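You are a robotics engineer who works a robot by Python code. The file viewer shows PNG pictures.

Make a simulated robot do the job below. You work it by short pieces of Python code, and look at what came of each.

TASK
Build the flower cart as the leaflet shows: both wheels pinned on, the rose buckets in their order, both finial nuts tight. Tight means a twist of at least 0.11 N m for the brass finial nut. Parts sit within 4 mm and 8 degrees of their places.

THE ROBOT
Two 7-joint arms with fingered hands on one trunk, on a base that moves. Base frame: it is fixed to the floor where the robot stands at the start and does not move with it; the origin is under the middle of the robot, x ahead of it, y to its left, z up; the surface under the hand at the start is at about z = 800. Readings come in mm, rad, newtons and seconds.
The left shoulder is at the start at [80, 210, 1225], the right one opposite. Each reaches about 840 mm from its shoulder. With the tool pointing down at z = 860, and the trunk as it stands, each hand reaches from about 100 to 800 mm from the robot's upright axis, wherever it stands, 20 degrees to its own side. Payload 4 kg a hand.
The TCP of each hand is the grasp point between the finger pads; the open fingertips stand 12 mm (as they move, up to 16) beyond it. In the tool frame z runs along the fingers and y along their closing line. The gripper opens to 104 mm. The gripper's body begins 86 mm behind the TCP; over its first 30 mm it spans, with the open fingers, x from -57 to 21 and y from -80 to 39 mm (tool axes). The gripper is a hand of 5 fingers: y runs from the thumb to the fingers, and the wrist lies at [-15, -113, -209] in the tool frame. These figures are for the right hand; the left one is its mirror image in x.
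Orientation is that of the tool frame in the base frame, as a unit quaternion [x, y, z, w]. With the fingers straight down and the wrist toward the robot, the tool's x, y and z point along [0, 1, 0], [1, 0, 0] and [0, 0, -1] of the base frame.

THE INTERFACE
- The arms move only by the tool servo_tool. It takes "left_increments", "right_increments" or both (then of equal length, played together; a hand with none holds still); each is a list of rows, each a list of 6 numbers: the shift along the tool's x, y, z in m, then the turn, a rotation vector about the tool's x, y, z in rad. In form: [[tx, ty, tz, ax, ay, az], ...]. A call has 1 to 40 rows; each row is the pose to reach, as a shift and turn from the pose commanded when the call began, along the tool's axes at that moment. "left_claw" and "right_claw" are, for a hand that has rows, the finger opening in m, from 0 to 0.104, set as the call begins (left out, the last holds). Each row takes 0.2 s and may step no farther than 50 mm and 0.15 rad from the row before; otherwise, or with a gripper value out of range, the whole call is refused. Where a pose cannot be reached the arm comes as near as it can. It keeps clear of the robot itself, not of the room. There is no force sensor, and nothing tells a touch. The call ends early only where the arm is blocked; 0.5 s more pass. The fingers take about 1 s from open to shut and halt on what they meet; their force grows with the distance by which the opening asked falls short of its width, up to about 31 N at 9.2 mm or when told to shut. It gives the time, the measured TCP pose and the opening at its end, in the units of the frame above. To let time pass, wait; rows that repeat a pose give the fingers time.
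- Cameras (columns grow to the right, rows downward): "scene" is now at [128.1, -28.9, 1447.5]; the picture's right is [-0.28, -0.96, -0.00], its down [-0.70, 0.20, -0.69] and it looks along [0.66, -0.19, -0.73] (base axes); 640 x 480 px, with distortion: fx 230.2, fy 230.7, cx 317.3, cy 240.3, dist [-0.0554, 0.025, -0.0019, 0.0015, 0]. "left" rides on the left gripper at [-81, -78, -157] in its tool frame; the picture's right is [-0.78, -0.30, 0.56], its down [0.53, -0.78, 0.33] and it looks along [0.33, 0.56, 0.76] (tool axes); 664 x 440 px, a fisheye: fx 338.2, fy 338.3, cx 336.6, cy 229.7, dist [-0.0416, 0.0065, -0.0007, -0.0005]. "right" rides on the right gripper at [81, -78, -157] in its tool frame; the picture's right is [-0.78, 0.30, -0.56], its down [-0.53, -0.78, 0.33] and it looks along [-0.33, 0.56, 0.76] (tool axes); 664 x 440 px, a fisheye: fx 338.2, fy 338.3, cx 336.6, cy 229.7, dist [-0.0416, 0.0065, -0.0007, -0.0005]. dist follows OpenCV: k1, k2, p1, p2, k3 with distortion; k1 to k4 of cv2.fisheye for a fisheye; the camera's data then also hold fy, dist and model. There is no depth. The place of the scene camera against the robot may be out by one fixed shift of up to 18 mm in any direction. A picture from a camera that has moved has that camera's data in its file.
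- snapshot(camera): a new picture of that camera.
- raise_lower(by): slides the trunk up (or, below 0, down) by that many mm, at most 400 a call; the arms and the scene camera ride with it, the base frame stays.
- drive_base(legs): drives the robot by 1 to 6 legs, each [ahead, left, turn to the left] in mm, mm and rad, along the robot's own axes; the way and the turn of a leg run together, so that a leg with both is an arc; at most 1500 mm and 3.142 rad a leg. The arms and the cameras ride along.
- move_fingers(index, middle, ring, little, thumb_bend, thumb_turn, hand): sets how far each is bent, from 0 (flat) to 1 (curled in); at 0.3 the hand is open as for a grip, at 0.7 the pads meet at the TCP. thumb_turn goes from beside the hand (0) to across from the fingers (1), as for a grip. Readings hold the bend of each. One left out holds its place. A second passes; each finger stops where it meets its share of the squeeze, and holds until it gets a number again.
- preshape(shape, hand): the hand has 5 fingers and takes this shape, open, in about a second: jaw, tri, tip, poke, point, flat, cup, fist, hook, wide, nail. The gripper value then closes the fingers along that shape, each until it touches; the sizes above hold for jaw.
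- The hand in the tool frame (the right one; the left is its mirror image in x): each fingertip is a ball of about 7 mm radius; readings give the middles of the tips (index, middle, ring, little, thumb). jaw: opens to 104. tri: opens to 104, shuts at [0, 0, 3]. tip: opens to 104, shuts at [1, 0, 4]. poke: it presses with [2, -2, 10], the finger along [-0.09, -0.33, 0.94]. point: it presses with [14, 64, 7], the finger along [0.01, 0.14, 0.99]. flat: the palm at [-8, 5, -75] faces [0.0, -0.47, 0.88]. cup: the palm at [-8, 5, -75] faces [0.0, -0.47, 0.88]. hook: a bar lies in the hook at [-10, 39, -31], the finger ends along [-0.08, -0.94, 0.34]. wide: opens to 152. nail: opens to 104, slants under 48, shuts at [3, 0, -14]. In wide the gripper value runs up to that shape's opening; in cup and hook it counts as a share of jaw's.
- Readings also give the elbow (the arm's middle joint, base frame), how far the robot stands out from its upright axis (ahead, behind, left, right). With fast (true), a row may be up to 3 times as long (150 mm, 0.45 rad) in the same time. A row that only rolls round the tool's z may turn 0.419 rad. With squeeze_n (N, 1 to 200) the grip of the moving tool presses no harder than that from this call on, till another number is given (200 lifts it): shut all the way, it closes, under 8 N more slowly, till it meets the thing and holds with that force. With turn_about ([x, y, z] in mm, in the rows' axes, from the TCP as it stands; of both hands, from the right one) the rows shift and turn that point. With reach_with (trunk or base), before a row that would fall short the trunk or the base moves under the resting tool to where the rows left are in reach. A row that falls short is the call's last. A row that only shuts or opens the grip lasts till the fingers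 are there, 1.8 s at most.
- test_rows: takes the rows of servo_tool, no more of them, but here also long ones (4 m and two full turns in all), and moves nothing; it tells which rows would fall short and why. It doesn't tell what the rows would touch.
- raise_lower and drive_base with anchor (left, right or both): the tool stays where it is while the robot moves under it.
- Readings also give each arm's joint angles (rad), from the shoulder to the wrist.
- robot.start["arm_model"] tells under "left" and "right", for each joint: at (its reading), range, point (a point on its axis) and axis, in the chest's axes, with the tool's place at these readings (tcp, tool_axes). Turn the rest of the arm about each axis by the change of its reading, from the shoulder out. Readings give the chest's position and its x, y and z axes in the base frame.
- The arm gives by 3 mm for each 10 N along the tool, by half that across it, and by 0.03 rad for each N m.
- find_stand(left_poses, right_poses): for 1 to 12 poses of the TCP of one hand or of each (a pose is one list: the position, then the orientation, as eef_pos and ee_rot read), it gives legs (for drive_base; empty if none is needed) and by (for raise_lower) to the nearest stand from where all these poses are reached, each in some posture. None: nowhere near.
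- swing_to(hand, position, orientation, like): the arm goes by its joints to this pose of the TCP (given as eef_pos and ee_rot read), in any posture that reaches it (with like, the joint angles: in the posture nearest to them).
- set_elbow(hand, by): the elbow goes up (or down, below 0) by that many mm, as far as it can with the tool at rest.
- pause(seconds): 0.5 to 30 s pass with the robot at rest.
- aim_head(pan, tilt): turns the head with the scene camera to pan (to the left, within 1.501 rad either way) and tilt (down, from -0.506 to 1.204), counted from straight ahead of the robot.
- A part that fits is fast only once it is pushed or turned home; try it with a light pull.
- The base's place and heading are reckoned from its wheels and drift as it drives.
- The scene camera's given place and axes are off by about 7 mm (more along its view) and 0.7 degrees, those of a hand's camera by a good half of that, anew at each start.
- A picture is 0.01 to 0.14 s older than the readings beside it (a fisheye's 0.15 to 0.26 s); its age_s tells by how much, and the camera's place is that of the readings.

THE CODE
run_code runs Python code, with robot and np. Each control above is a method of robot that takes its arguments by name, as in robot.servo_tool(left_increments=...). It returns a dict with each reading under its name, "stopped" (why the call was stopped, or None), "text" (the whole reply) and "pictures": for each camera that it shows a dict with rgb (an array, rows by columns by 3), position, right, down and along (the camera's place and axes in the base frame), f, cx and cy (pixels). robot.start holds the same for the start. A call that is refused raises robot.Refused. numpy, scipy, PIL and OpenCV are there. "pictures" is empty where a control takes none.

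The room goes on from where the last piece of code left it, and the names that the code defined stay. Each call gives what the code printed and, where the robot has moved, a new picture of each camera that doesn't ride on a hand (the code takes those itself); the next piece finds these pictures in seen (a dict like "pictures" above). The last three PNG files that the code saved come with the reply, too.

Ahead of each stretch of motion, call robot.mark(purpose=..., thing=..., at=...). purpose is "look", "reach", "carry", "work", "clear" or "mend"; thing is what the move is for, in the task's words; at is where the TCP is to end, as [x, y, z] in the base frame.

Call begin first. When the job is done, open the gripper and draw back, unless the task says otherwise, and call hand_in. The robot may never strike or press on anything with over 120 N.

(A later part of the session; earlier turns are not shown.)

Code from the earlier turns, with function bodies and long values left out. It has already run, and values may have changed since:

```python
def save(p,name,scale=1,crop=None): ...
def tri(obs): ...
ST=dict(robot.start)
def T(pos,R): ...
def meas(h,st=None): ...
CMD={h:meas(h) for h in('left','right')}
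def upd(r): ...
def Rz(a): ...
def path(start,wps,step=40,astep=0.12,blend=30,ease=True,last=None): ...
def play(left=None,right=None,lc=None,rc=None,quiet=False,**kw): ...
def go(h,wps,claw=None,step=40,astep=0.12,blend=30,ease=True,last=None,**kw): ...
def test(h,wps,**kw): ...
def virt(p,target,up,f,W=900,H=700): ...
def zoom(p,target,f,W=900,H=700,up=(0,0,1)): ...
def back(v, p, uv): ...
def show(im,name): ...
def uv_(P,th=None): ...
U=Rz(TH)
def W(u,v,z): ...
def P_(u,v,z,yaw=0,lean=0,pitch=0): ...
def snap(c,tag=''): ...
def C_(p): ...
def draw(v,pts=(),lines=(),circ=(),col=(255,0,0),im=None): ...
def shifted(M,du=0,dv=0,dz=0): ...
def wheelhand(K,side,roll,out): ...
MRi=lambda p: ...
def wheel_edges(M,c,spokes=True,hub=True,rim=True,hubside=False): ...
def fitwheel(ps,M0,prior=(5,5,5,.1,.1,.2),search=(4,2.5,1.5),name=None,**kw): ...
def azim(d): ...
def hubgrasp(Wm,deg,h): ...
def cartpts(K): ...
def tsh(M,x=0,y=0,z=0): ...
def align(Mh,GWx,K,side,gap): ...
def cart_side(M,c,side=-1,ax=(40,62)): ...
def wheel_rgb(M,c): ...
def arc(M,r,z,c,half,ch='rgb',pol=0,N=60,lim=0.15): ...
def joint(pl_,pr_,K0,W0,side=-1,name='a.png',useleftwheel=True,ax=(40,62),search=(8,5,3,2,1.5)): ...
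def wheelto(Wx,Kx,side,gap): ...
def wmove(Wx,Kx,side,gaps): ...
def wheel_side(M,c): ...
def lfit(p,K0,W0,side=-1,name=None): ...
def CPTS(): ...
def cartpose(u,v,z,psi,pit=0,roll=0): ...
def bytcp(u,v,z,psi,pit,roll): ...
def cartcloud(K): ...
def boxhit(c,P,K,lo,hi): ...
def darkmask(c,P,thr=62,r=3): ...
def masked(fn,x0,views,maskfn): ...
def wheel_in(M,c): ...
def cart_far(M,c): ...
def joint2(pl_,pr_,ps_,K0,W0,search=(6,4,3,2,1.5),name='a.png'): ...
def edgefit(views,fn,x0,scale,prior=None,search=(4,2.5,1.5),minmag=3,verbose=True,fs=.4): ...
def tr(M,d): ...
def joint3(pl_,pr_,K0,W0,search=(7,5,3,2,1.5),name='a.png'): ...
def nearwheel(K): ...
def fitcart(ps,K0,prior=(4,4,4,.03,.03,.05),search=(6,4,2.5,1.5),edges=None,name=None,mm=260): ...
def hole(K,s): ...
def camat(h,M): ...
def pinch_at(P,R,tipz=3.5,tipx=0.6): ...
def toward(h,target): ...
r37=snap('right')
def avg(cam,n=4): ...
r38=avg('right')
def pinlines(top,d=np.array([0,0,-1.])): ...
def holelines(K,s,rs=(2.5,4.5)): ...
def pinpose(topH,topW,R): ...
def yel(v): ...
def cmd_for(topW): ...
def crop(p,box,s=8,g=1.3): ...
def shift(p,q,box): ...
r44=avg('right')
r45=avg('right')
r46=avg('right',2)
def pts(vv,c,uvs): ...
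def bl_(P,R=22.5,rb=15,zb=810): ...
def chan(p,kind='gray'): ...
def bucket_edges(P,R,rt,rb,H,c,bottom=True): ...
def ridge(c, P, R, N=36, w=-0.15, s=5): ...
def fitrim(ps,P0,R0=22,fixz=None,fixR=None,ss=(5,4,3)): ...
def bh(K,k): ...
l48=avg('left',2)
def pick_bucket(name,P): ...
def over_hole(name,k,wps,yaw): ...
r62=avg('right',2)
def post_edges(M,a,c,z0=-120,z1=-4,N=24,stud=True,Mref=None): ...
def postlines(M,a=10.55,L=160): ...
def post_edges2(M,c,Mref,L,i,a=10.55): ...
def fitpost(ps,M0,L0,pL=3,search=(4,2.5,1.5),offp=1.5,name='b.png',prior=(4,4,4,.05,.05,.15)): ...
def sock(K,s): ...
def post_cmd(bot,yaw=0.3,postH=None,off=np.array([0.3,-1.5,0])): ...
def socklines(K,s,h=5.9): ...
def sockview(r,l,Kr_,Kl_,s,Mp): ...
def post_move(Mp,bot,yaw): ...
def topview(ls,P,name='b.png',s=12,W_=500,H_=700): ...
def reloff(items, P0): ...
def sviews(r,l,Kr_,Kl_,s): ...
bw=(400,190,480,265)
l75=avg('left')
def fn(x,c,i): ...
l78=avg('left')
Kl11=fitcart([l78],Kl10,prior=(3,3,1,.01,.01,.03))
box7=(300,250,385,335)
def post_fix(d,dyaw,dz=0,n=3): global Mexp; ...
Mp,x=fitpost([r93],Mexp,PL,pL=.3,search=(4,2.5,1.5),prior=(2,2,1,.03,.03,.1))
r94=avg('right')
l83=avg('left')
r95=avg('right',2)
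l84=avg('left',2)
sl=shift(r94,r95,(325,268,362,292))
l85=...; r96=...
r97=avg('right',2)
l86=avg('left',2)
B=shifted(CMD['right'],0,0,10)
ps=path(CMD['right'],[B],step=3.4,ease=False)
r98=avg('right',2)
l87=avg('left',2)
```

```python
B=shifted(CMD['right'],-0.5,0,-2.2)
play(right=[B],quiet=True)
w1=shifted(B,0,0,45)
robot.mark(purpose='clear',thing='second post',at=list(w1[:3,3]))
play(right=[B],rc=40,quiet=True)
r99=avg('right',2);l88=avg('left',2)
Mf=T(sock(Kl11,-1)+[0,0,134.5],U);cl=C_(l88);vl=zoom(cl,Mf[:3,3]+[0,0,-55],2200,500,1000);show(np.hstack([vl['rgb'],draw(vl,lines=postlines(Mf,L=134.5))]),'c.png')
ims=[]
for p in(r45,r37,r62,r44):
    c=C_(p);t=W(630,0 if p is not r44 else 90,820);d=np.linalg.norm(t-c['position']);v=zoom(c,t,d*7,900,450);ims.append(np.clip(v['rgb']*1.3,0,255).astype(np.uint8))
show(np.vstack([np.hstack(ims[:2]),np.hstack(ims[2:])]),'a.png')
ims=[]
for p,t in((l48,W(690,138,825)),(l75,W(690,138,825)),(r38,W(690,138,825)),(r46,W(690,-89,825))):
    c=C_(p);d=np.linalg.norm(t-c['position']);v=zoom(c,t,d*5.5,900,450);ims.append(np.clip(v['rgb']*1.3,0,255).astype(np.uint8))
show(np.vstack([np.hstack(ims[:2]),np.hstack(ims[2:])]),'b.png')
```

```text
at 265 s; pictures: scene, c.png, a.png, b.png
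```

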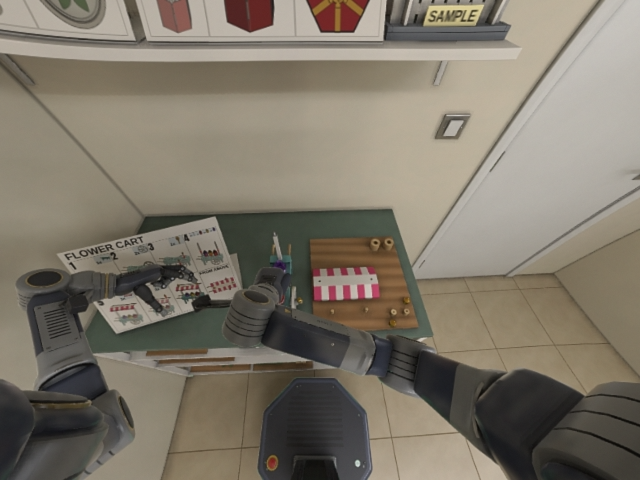

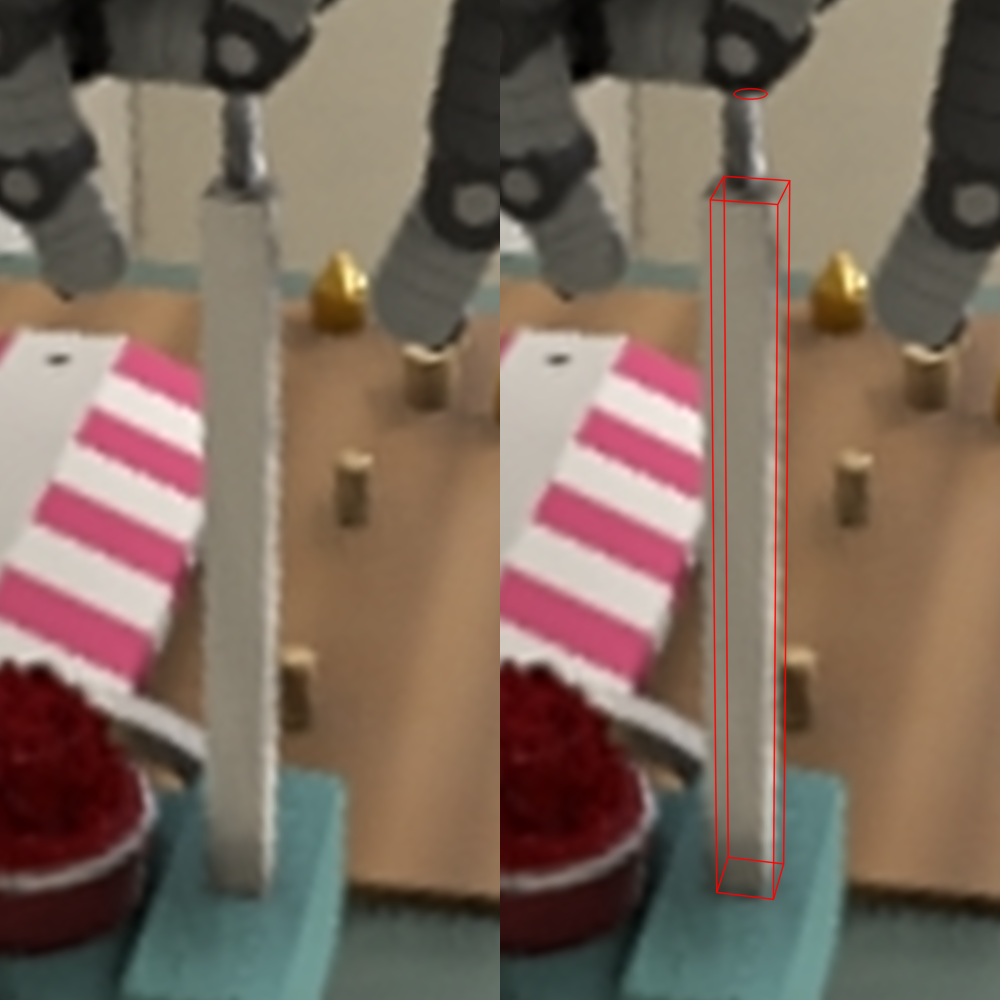

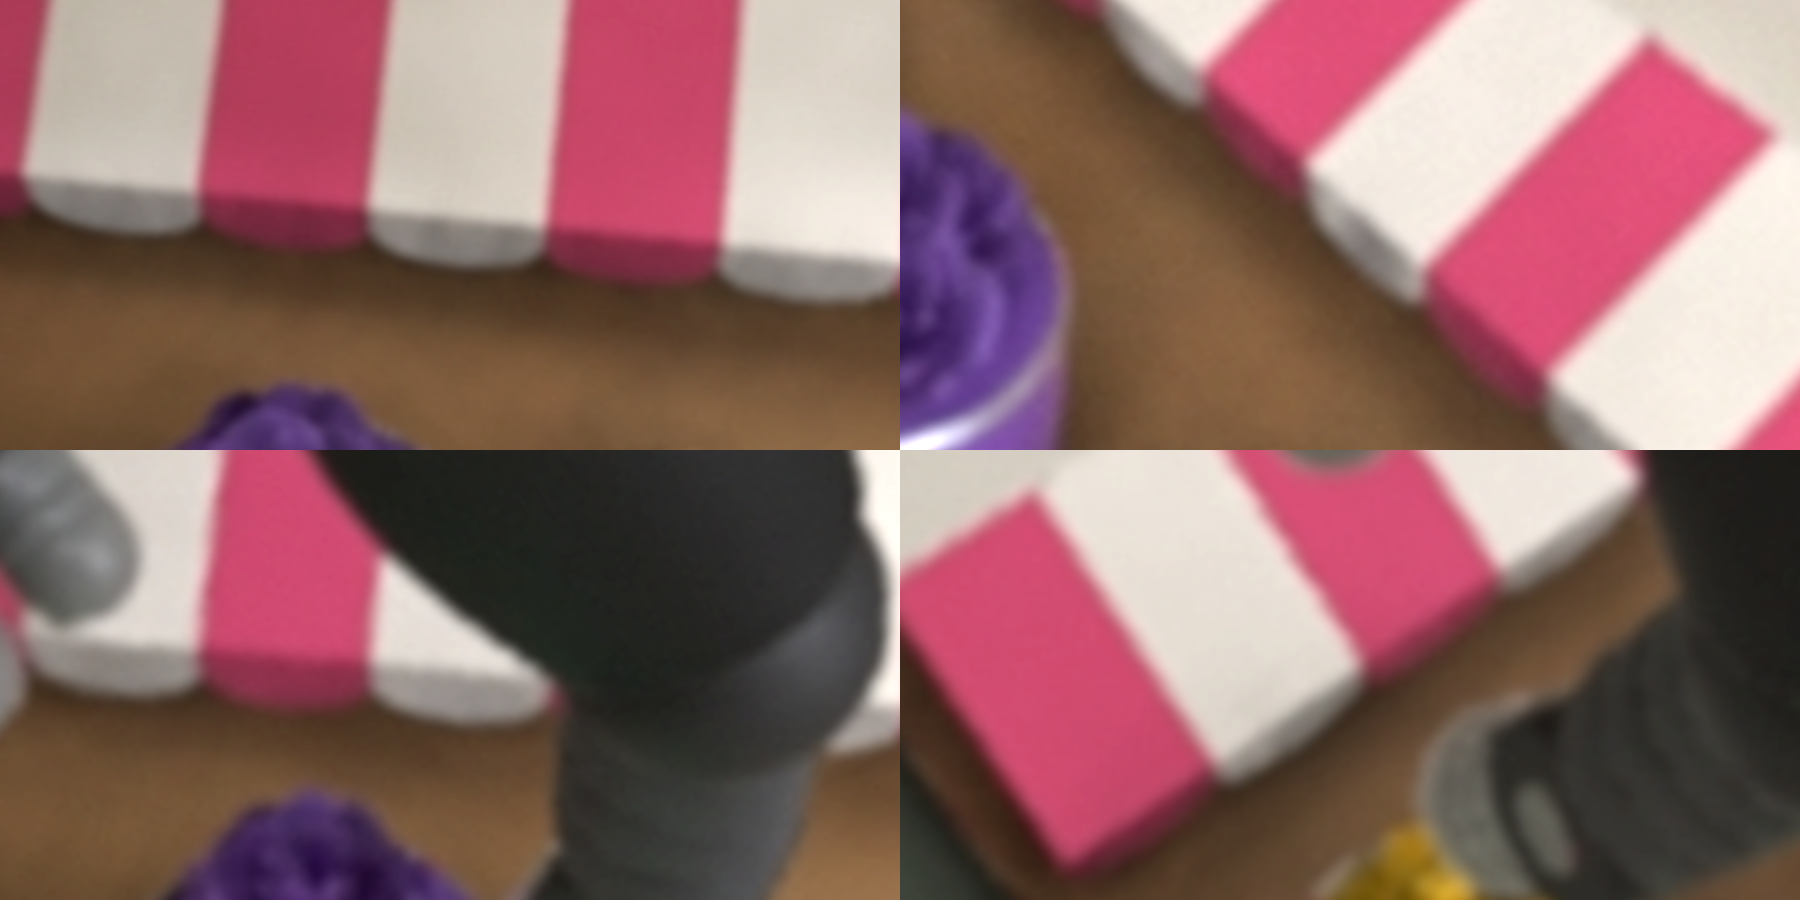

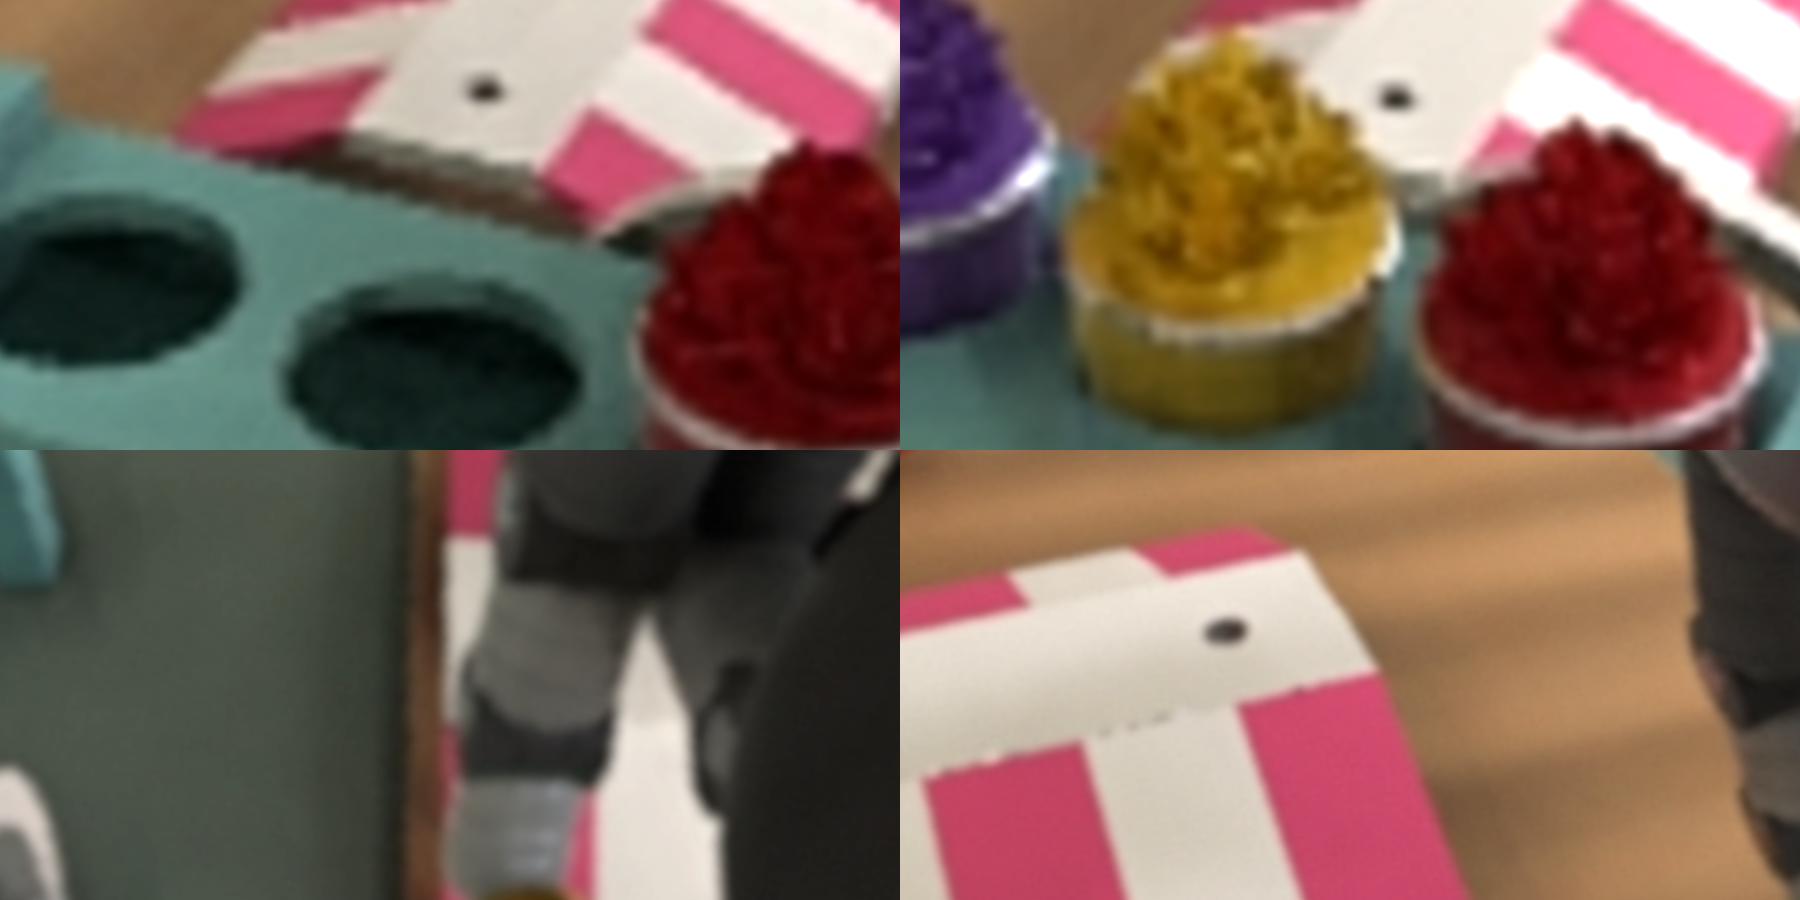

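```python
import inspect
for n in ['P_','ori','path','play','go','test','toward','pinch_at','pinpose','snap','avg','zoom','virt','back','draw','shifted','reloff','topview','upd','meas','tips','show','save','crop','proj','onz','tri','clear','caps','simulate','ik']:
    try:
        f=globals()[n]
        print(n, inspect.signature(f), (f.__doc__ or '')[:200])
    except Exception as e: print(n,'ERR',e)
print(ST.keys())
print(uv_(CMD['right'][:3,3]), uv_(meas('right')[:3,3]))
print(U)
```

```text
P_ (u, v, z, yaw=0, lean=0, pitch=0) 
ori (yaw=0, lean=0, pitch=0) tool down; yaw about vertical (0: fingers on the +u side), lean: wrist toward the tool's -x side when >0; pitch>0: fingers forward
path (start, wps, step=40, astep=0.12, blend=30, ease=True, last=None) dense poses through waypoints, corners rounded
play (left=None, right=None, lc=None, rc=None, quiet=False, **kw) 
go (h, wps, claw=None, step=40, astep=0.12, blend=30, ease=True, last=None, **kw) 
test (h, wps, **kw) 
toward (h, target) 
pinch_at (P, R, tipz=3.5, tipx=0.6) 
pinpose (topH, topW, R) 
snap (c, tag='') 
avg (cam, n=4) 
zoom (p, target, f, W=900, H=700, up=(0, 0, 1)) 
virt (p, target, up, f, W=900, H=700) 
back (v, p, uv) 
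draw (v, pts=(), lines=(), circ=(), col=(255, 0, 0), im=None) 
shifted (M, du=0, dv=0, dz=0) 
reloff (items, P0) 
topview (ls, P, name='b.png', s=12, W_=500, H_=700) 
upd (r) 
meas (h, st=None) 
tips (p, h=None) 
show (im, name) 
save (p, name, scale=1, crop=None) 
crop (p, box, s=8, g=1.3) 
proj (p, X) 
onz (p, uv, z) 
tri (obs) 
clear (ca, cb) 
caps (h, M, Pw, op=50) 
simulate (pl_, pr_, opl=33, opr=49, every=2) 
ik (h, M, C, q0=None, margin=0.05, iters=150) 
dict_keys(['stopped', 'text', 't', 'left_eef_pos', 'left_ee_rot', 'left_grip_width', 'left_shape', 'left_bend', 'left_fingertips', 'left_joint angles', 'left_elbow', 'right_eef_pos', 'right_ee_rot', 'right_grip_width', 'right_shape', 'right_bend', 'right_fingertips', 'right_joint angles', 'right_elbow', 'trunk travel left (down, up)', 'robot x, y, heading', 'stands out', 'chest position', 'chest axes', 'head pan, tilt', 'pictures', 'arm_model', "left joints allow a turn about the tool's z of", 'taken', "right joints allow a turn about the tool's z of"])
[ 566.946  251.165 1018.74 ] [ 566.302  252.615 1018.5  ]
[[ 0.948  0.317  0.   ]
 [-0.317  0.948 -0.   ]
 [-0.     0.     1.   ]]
at 265 s; pictures: none, as the robot has not moved
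```

```python
r100=snap('right'); l89=snap('left')
save(r100,'a.png',1.5); save(l89,'b.png',1.5)
print(ST['right_fingertips'],ST['right_bend'],ST['right_joint angles'])
print(ST['left_joint angles'], ST['chest position'], ST['head pan, tilt'], ST['robot x, y, heading'])
```

```text
[[-0.1, 27.0, 4.1], [-6.9, -4.3, -48.1], [-25.0, -7.5, -56.0], [-35.6, -9.1, -62.0], [-0.6, -27.8, 3.0]] [0.54, 0.93, 0.96, 0.96, 0.55, 1.0] [-0.496, 0.452, -0.806, 1.597, -0.337, -1.724, 1.241]
[1.422, 0.534, -0.735, 1.201, 1.295, -1.803, -1.044] [237.4, 79.4, 1385.6] [0.0, 0.948] [233.7, 73.8, -0.366]
at 265 s; pictures: a.png, b.png
```

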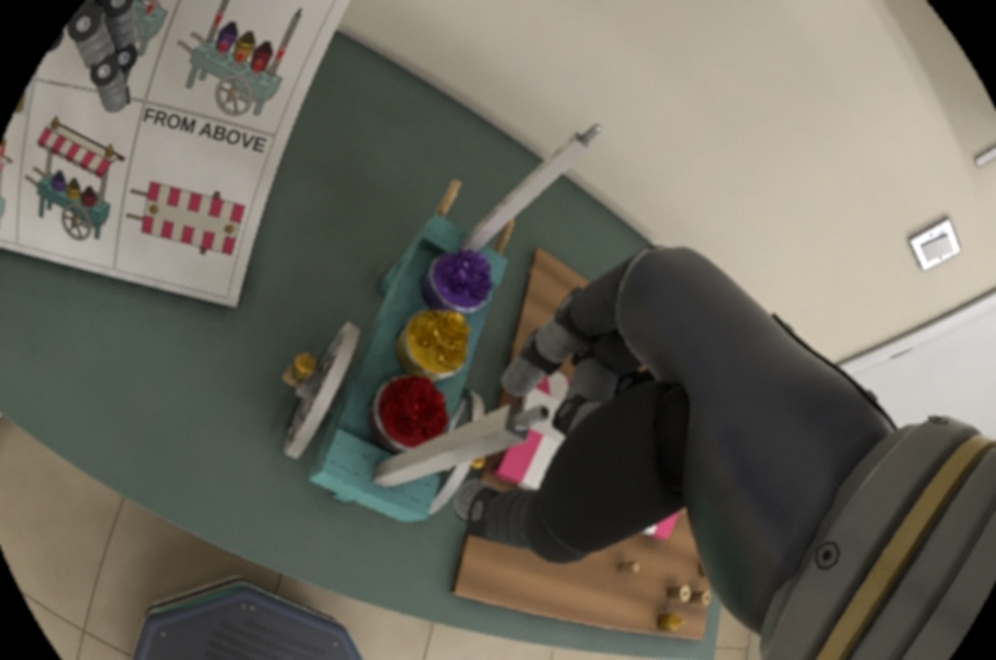

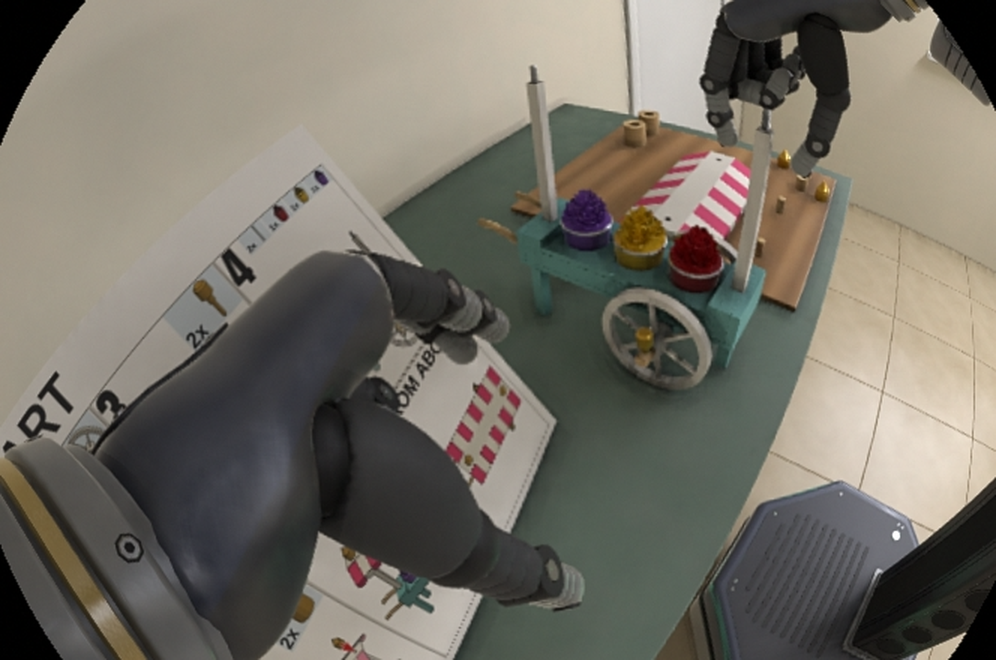

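```python
tg=shifted(CMD['right'],0,0,55)
robot.mark(purpose='clear',thing='front post',at=list(map(float,tg[:3,3])))
go('right',tg,step=25)
r101=snap('right'); l90=snap('left')
save(r101,'a.png',1.5); save(l90,'b.png',1.5)
```

```text
right pos [ 618.4   57.  1075.1] err [ 1.  -1.2  1.4] rot err [-0.002  0.002 -0.005] grip 38.5 q [-0.513, 0.564, -0.787, 1.681, -0.276, -1.885, 1.189]
at 267 s; pictures: scene, a.png, b.png
```

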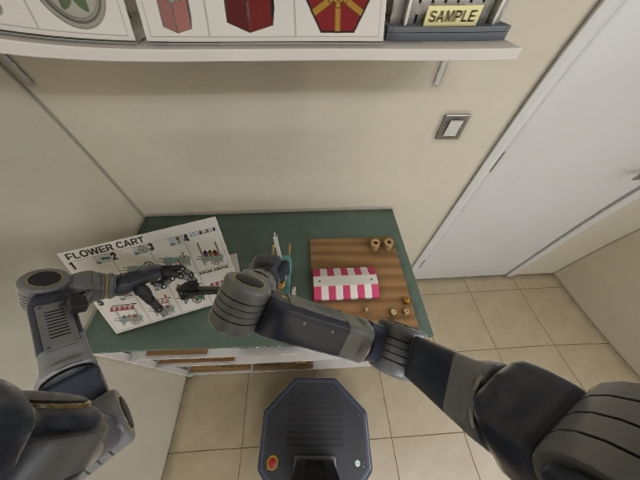

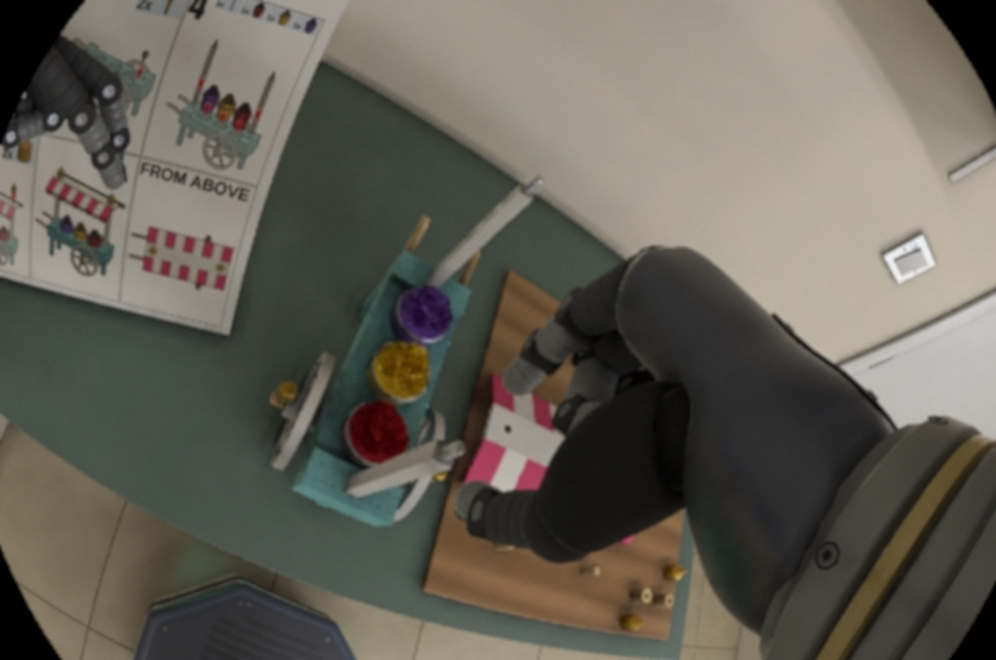

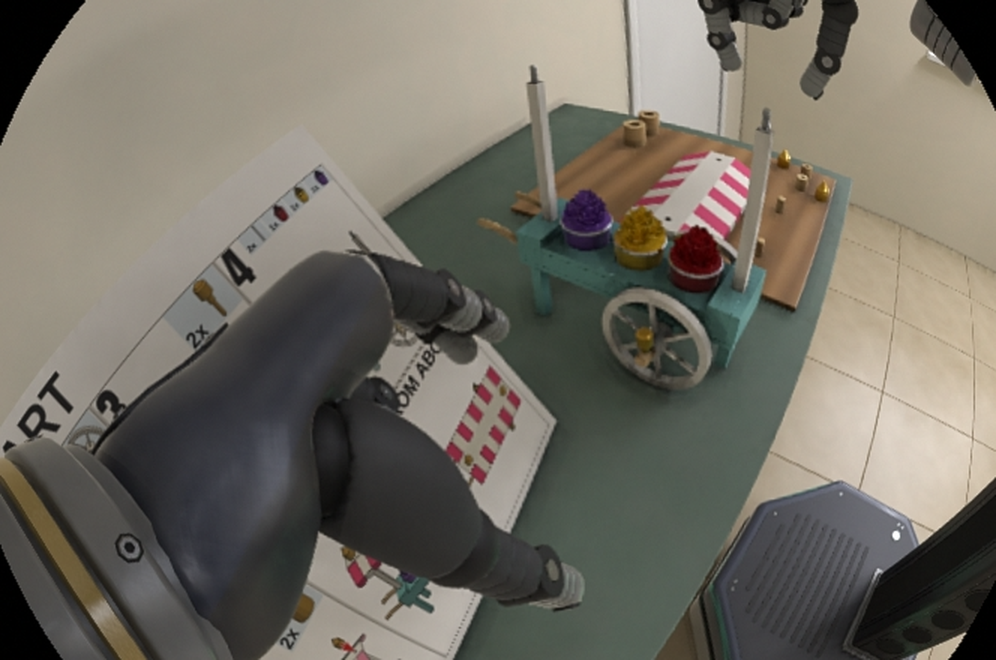

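```python
r101=avg('right',4); l90=avg('left',4)
from PIL import Image
ims=[]
for p in (r101,l90):
    row=[]
    for t in ((565.7,256.5,1040),(751.6,255.1,1040)):
        d=np.linalg.norm(C_(p)[0]-W(*t)) if False else np.linalg.norm(np.array(p['position'])-W(*t))
        v=zoom(p,W(*t),d*10,W=500,H=500)
        row.append(v)
    ims.append(row)
print(type(ims[0][0]), ims[0][0].keys() if isinstance(ims[0][0],dict) else '')
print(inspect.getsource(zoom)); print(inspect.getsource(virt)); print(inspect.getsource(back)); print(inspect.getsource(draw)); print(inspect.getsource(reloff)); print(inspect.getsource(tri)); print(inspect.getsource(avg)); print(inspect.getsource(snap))
```

```text
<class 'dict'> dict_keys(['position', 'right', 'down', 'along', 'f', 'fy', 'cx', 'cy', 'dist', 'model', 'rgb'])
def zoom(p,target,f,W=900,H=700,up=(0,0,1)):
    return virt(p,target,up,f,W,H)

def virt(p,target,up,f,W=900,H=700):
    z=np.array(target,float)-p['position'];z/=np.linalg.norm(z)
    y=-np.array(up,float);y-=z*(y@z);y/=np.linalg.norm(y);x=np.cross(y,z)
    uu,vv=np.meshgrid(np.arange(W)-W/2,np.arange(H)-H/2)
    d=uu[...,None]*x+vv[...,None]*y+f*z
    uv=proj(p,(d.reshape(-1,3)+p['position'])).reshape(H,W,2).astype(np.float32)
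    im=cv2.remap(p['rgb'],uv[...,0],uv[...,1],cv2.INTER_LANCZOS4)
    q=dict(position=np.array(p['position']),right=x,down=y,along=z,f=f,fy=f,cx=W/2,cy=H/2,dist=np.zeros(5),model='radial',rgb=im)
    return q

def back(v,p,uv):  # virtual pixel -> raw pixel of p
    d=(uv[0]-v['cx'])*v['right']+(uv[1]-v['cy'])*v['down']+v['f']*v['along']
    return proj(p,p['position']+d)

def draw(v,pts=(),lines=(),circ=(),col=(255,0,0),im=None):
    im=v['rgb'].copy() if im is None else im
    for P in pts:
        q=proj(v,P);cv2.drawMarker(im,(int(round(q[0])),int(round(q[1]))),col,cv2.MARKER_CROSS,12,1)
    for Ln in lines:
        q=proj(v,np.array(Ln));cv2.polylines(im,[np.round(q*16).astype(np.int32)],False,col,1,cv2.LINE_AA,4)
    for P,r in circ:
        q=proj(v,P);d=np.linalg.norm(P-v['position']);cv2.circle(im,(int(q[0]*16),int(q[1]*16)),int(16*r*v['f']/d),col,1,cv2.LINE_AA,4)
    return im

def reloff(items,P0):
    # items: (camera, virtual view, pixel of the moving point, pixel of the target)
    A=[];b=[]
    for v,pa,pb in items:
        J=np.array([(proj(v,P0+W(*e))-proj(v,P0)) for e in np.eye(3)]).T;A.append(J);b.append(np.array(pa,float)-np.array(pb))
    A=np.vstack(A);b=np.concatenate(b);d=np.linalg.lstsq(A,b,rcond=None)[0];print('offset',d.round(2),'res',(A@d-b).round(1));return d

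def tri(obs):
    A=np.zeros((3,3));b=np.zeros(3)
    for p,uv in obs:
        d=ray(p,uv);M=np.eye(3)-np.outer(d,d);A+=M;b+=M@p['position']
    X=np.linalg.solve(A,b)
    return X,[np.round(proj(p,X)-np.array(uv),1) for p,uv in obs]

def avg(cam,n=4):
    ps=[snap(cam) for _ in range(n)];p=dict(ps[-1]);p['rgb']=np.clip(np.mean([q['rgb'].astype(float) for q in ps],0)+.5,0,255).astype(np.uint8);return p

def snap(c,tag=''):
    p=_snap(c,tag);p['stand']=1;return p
at 267 s; pictures: none, as the robot has not moved
```

```python
SV={}
rows=[]
for nm,p in (('r',r101),('l',l90)):
    row=[]
    for k,t in (('f',(565.7,256.5)),('b',(751.6,255.1))):
        d=np.linalg.norm(np.array(p['position'])-W(*t,1040))
        v=zoom(p,W(*t,1040),d*10,W=500,H=500); SV[nm+k]=v
        row.append(draw(v,pts=[W(*t,1046.5),W(*t,1031)]))
    rows.append(np.hstack(row))
show(np.vstack(rows),'a.png')
show(np.vstack([np.hstack([zoom(p,W(691,25,830),np.linalg.norm(np.array(p['position'])-W(691,25,830))*2.6,W=700,H=480)['rgb'] for p in pr]) for pr in ((r44,r45),(r62,l90))]),'b.png')
```

```text
at 267 s; pictures: a.png, b.png
```

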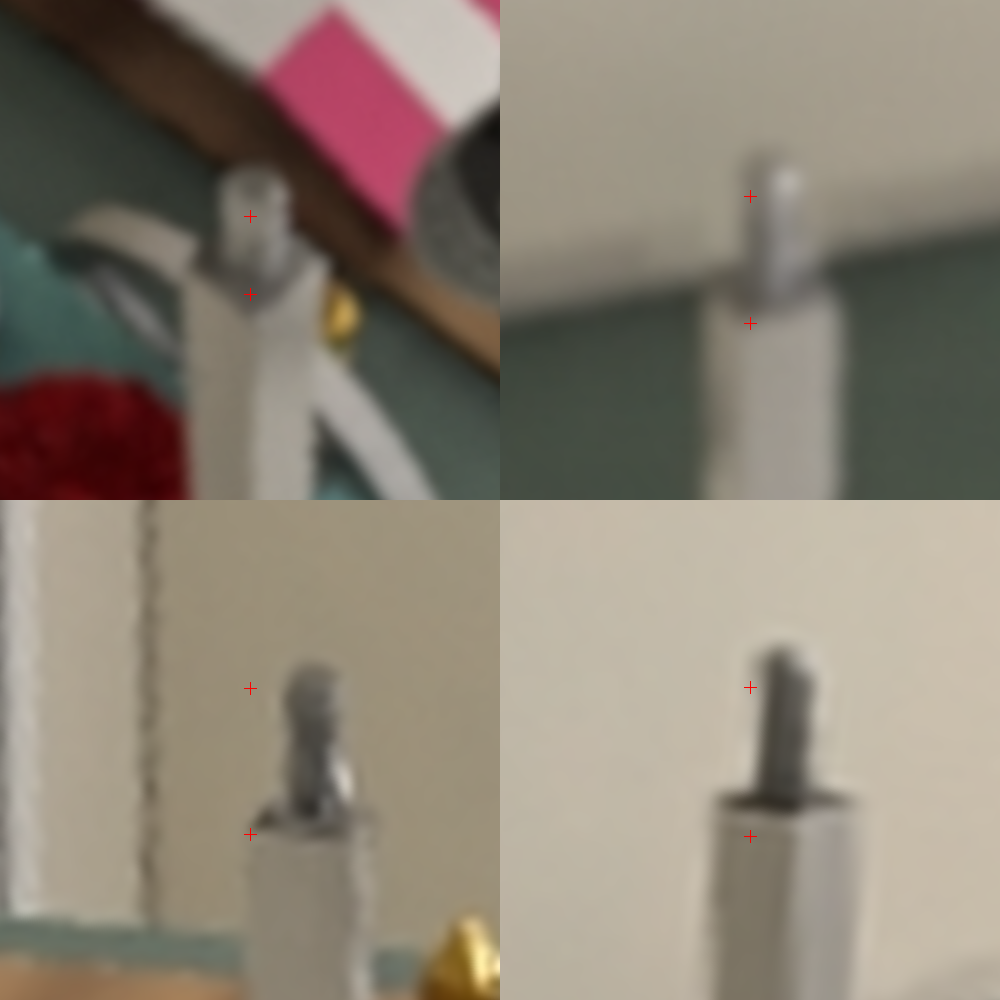

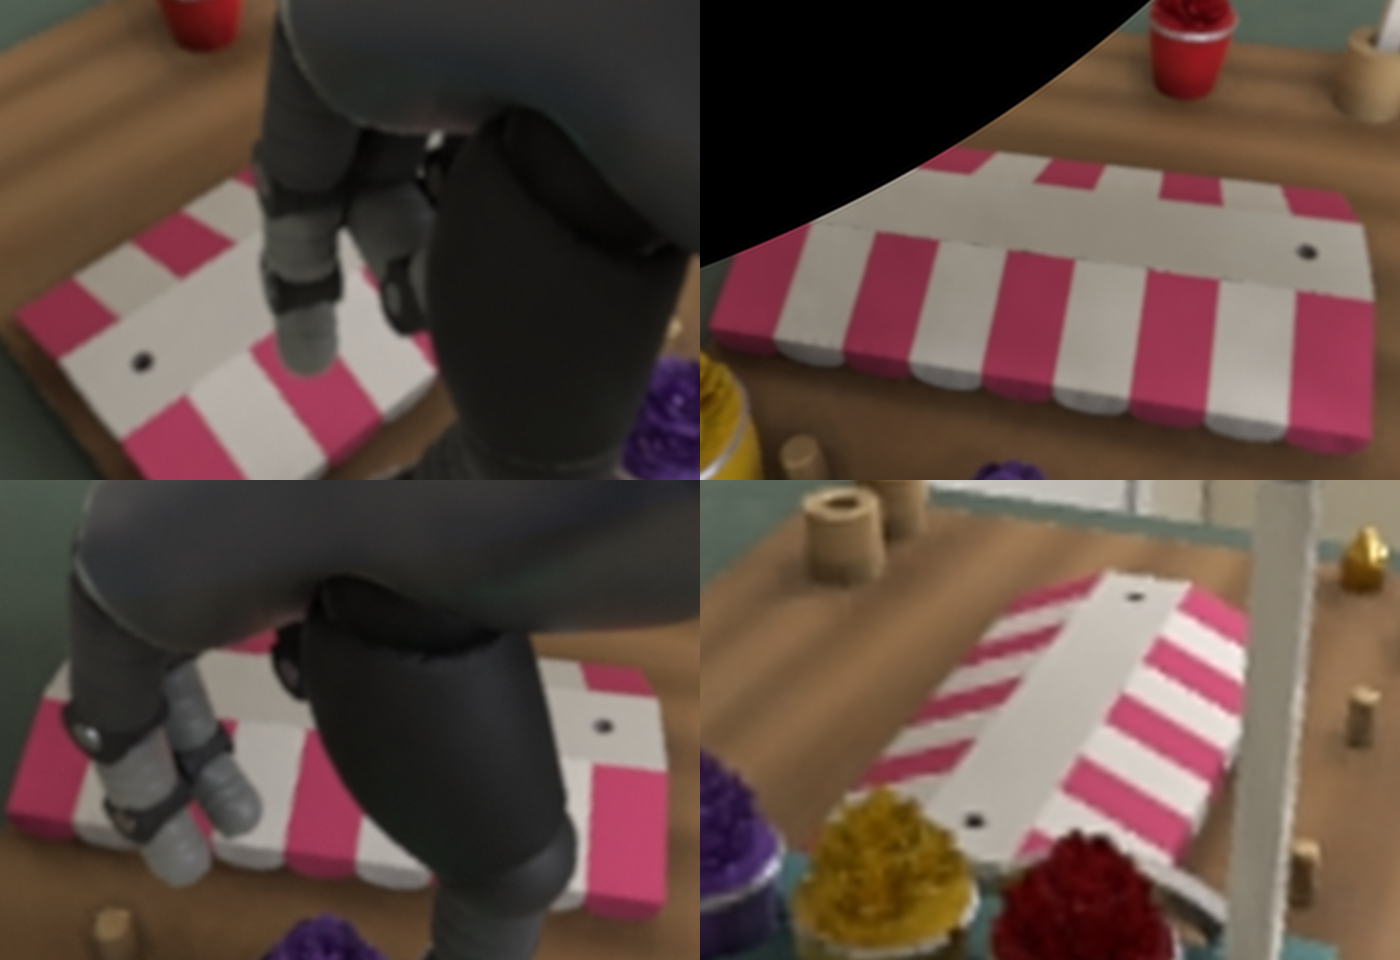

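```python
for k,(a,b),(c,d) in (('f',((255,188),(312,170)),((256,264),(308,322))),('b',((275,163),(287,155)),((275,292),(283,302)))):
    X,r=tri([(SV['r'+k],a),(SV['l'+k],b)]);print(k,'tip',uv_(X),r)
    X,r=tri([(SV['r'+k],c),(SV['l'+k],d)]);print(k,'shoulder',uv_(X),r)
print(test('right',[P_(640,150,1070,0),P_(691,25,930,0),P_(691,25,821,0)]))
print(test('right',[P_(691,25,930,0),P_(691,25,1000,10),P_(680,90,1070,50),P_(658,256,1070,90),P_(658,256,1015,90)]))
print(ST['right_joint angles'])
```

```text
f tip [ 562.672  255.606 1049.69 ] [array([24.6, 23.4]), array([-30.2, -12.8])]
f shoulder [ 563.263  254.665 1033.119] [array([23.6, 22.3]), array([-30.6, -12.3])]
b tip [ 749.283  252.931 1050.464] [array([3.3, 8.1]), array([-5.2, -6.9])]
b shoulder [ 749.693  252.809 1034.911] [array([2.5, 5.9]), array([-4., -5.])]
every row is in reach
right fingertips at the last pose, as now bent (base frame): [[688.0, -203.0, 817.0], [656.0, -201.0, 869.0], [648.0, -216.0, 877.0], [643.0, -226.0, 883.0], [636.0, -186.0, 818.0]]
every row is in reach
right fingertips at the last pose, as now bent (base frame): [[713.0, 60.0, 1011.0], [711.0, 29.0, 1063.0], [726.0, 20.0, 1071.0], [736.0, 15.0, 1077.0], [696.0, 8.0, 1012.0]]
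[-0.513, 0.564, -0.787, 1.681, -0.276, -1.885, 1.189]
at 267 s; pictures: scene
```

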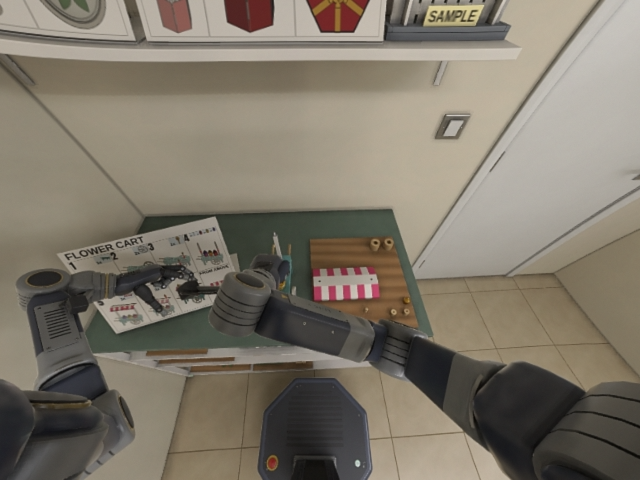

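```python
tg=P_(691,25,880,0.4)
robot.mark(purpose='reach',thing='awning',at=list(map(float,W(691,25,821))))
ps=path(CMD['right'],[P_(620,150,1070,0),P_(691,25,950,0.4),tg],step=42,blend=50)
play(right=ps+[tg])
r=upd(robot.preshape(shape='wide',hand='right'))
print(ST['right_fingertips'],ST['right_grip_width'],ST['right_bend'])
r102=avg('right',3); l91=avg('left',3)
save(r102,'a.png',1.5); save(l91,'b.png',1.5)
```

```text
right pos [ 661.9 -196.1  877.5] err [-1.3 -0.5 -2.5] rot err [ 0.001 -0.002  0.002] grip 38.5 q [0.225, 0.129, -0.565, 1.405, -0.145, -0.895, 0.363]
[[5.6, 81.8, -13.8], [-10.7, 78.4, -11.1], [-27.2, 77.7, -13.0], [-47.3, 71.0, -30.2], [-0.5, -82.7, -14.3]] 150.9 [0.15, 0.19, 0.17, 0.11, 0.0, 1.0]
at 270 s; pictures: scene, a.png, b.png
```

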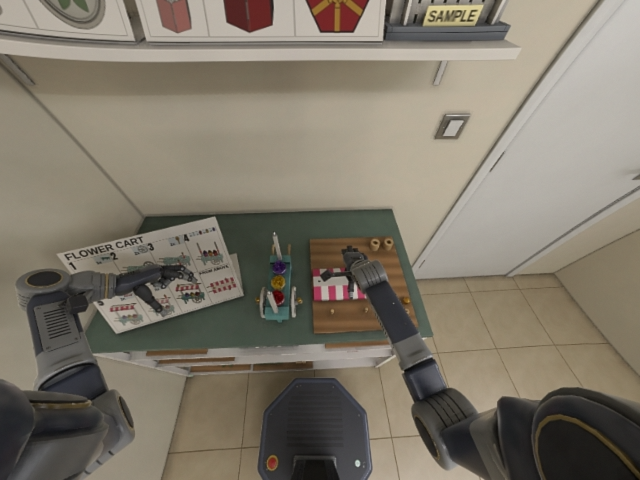

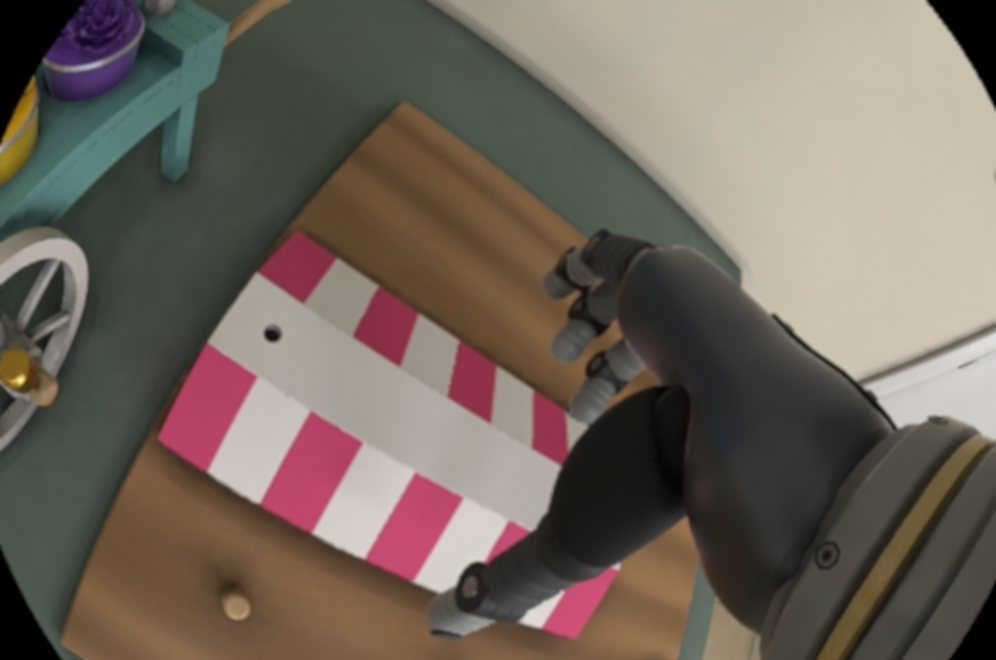

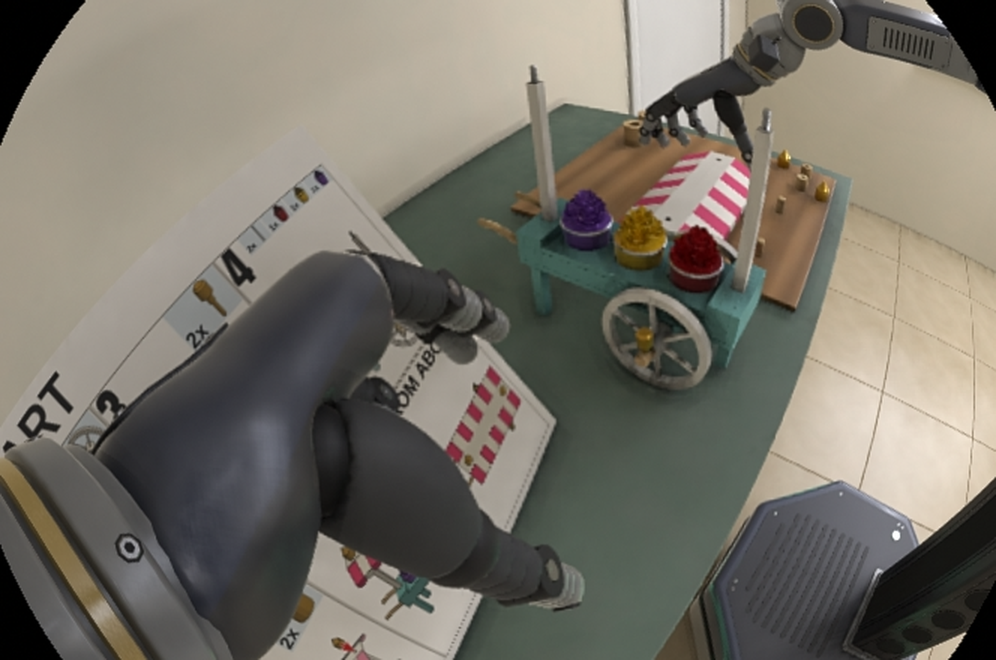

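```python
def awn_lines(M,L=227,w=120,tw=45,ze=-19,n=9):
    Ls=[]
    for s in (1,-1):
        Ls.append([(-L/2,s*w/2,ze),(L/2,s*w/2,ze)]);Ls.append([(-L/2,s*tw/2,0),(L/2,s*tw/2,0)])
        for i in range(n+1):
            x=-L/2+L*i/n;Ls.append([(x,s*w/2,ze),(x,s*tw/2,0)])
    for x in (-L/2,L/2): Ls.append([(x,-tw/2,0),(x,tw/2,0)])
    for x in (-92.8,92.8): Ls.append([(x+4*np.cos(a),4*np.sin(a),0) for a in np.linspace(0,2*np.pi,25)])
    return [[M[:3,:3]@np.array(p)+M[:3,3] for p in l] for l in Ls]
MA=T(W(691,25,842),U@Rz(np.radians(90.4)))
v=virt(r102,W(691,45,835),W(1,0,0),900,W=1200,H=900);vA=v
show(draw(v,lines=awn_lines(MA),col=(0,255,255)),'a.png')
vh=zoom(r102,W(690.3,117.8,842),210*25,W=600,H=600)
show(vh['rgb'],'b.png')
show(v['rgb'],'c.png')
```

```text
at 270 s; pictures: a.png, b.png, c.png
```

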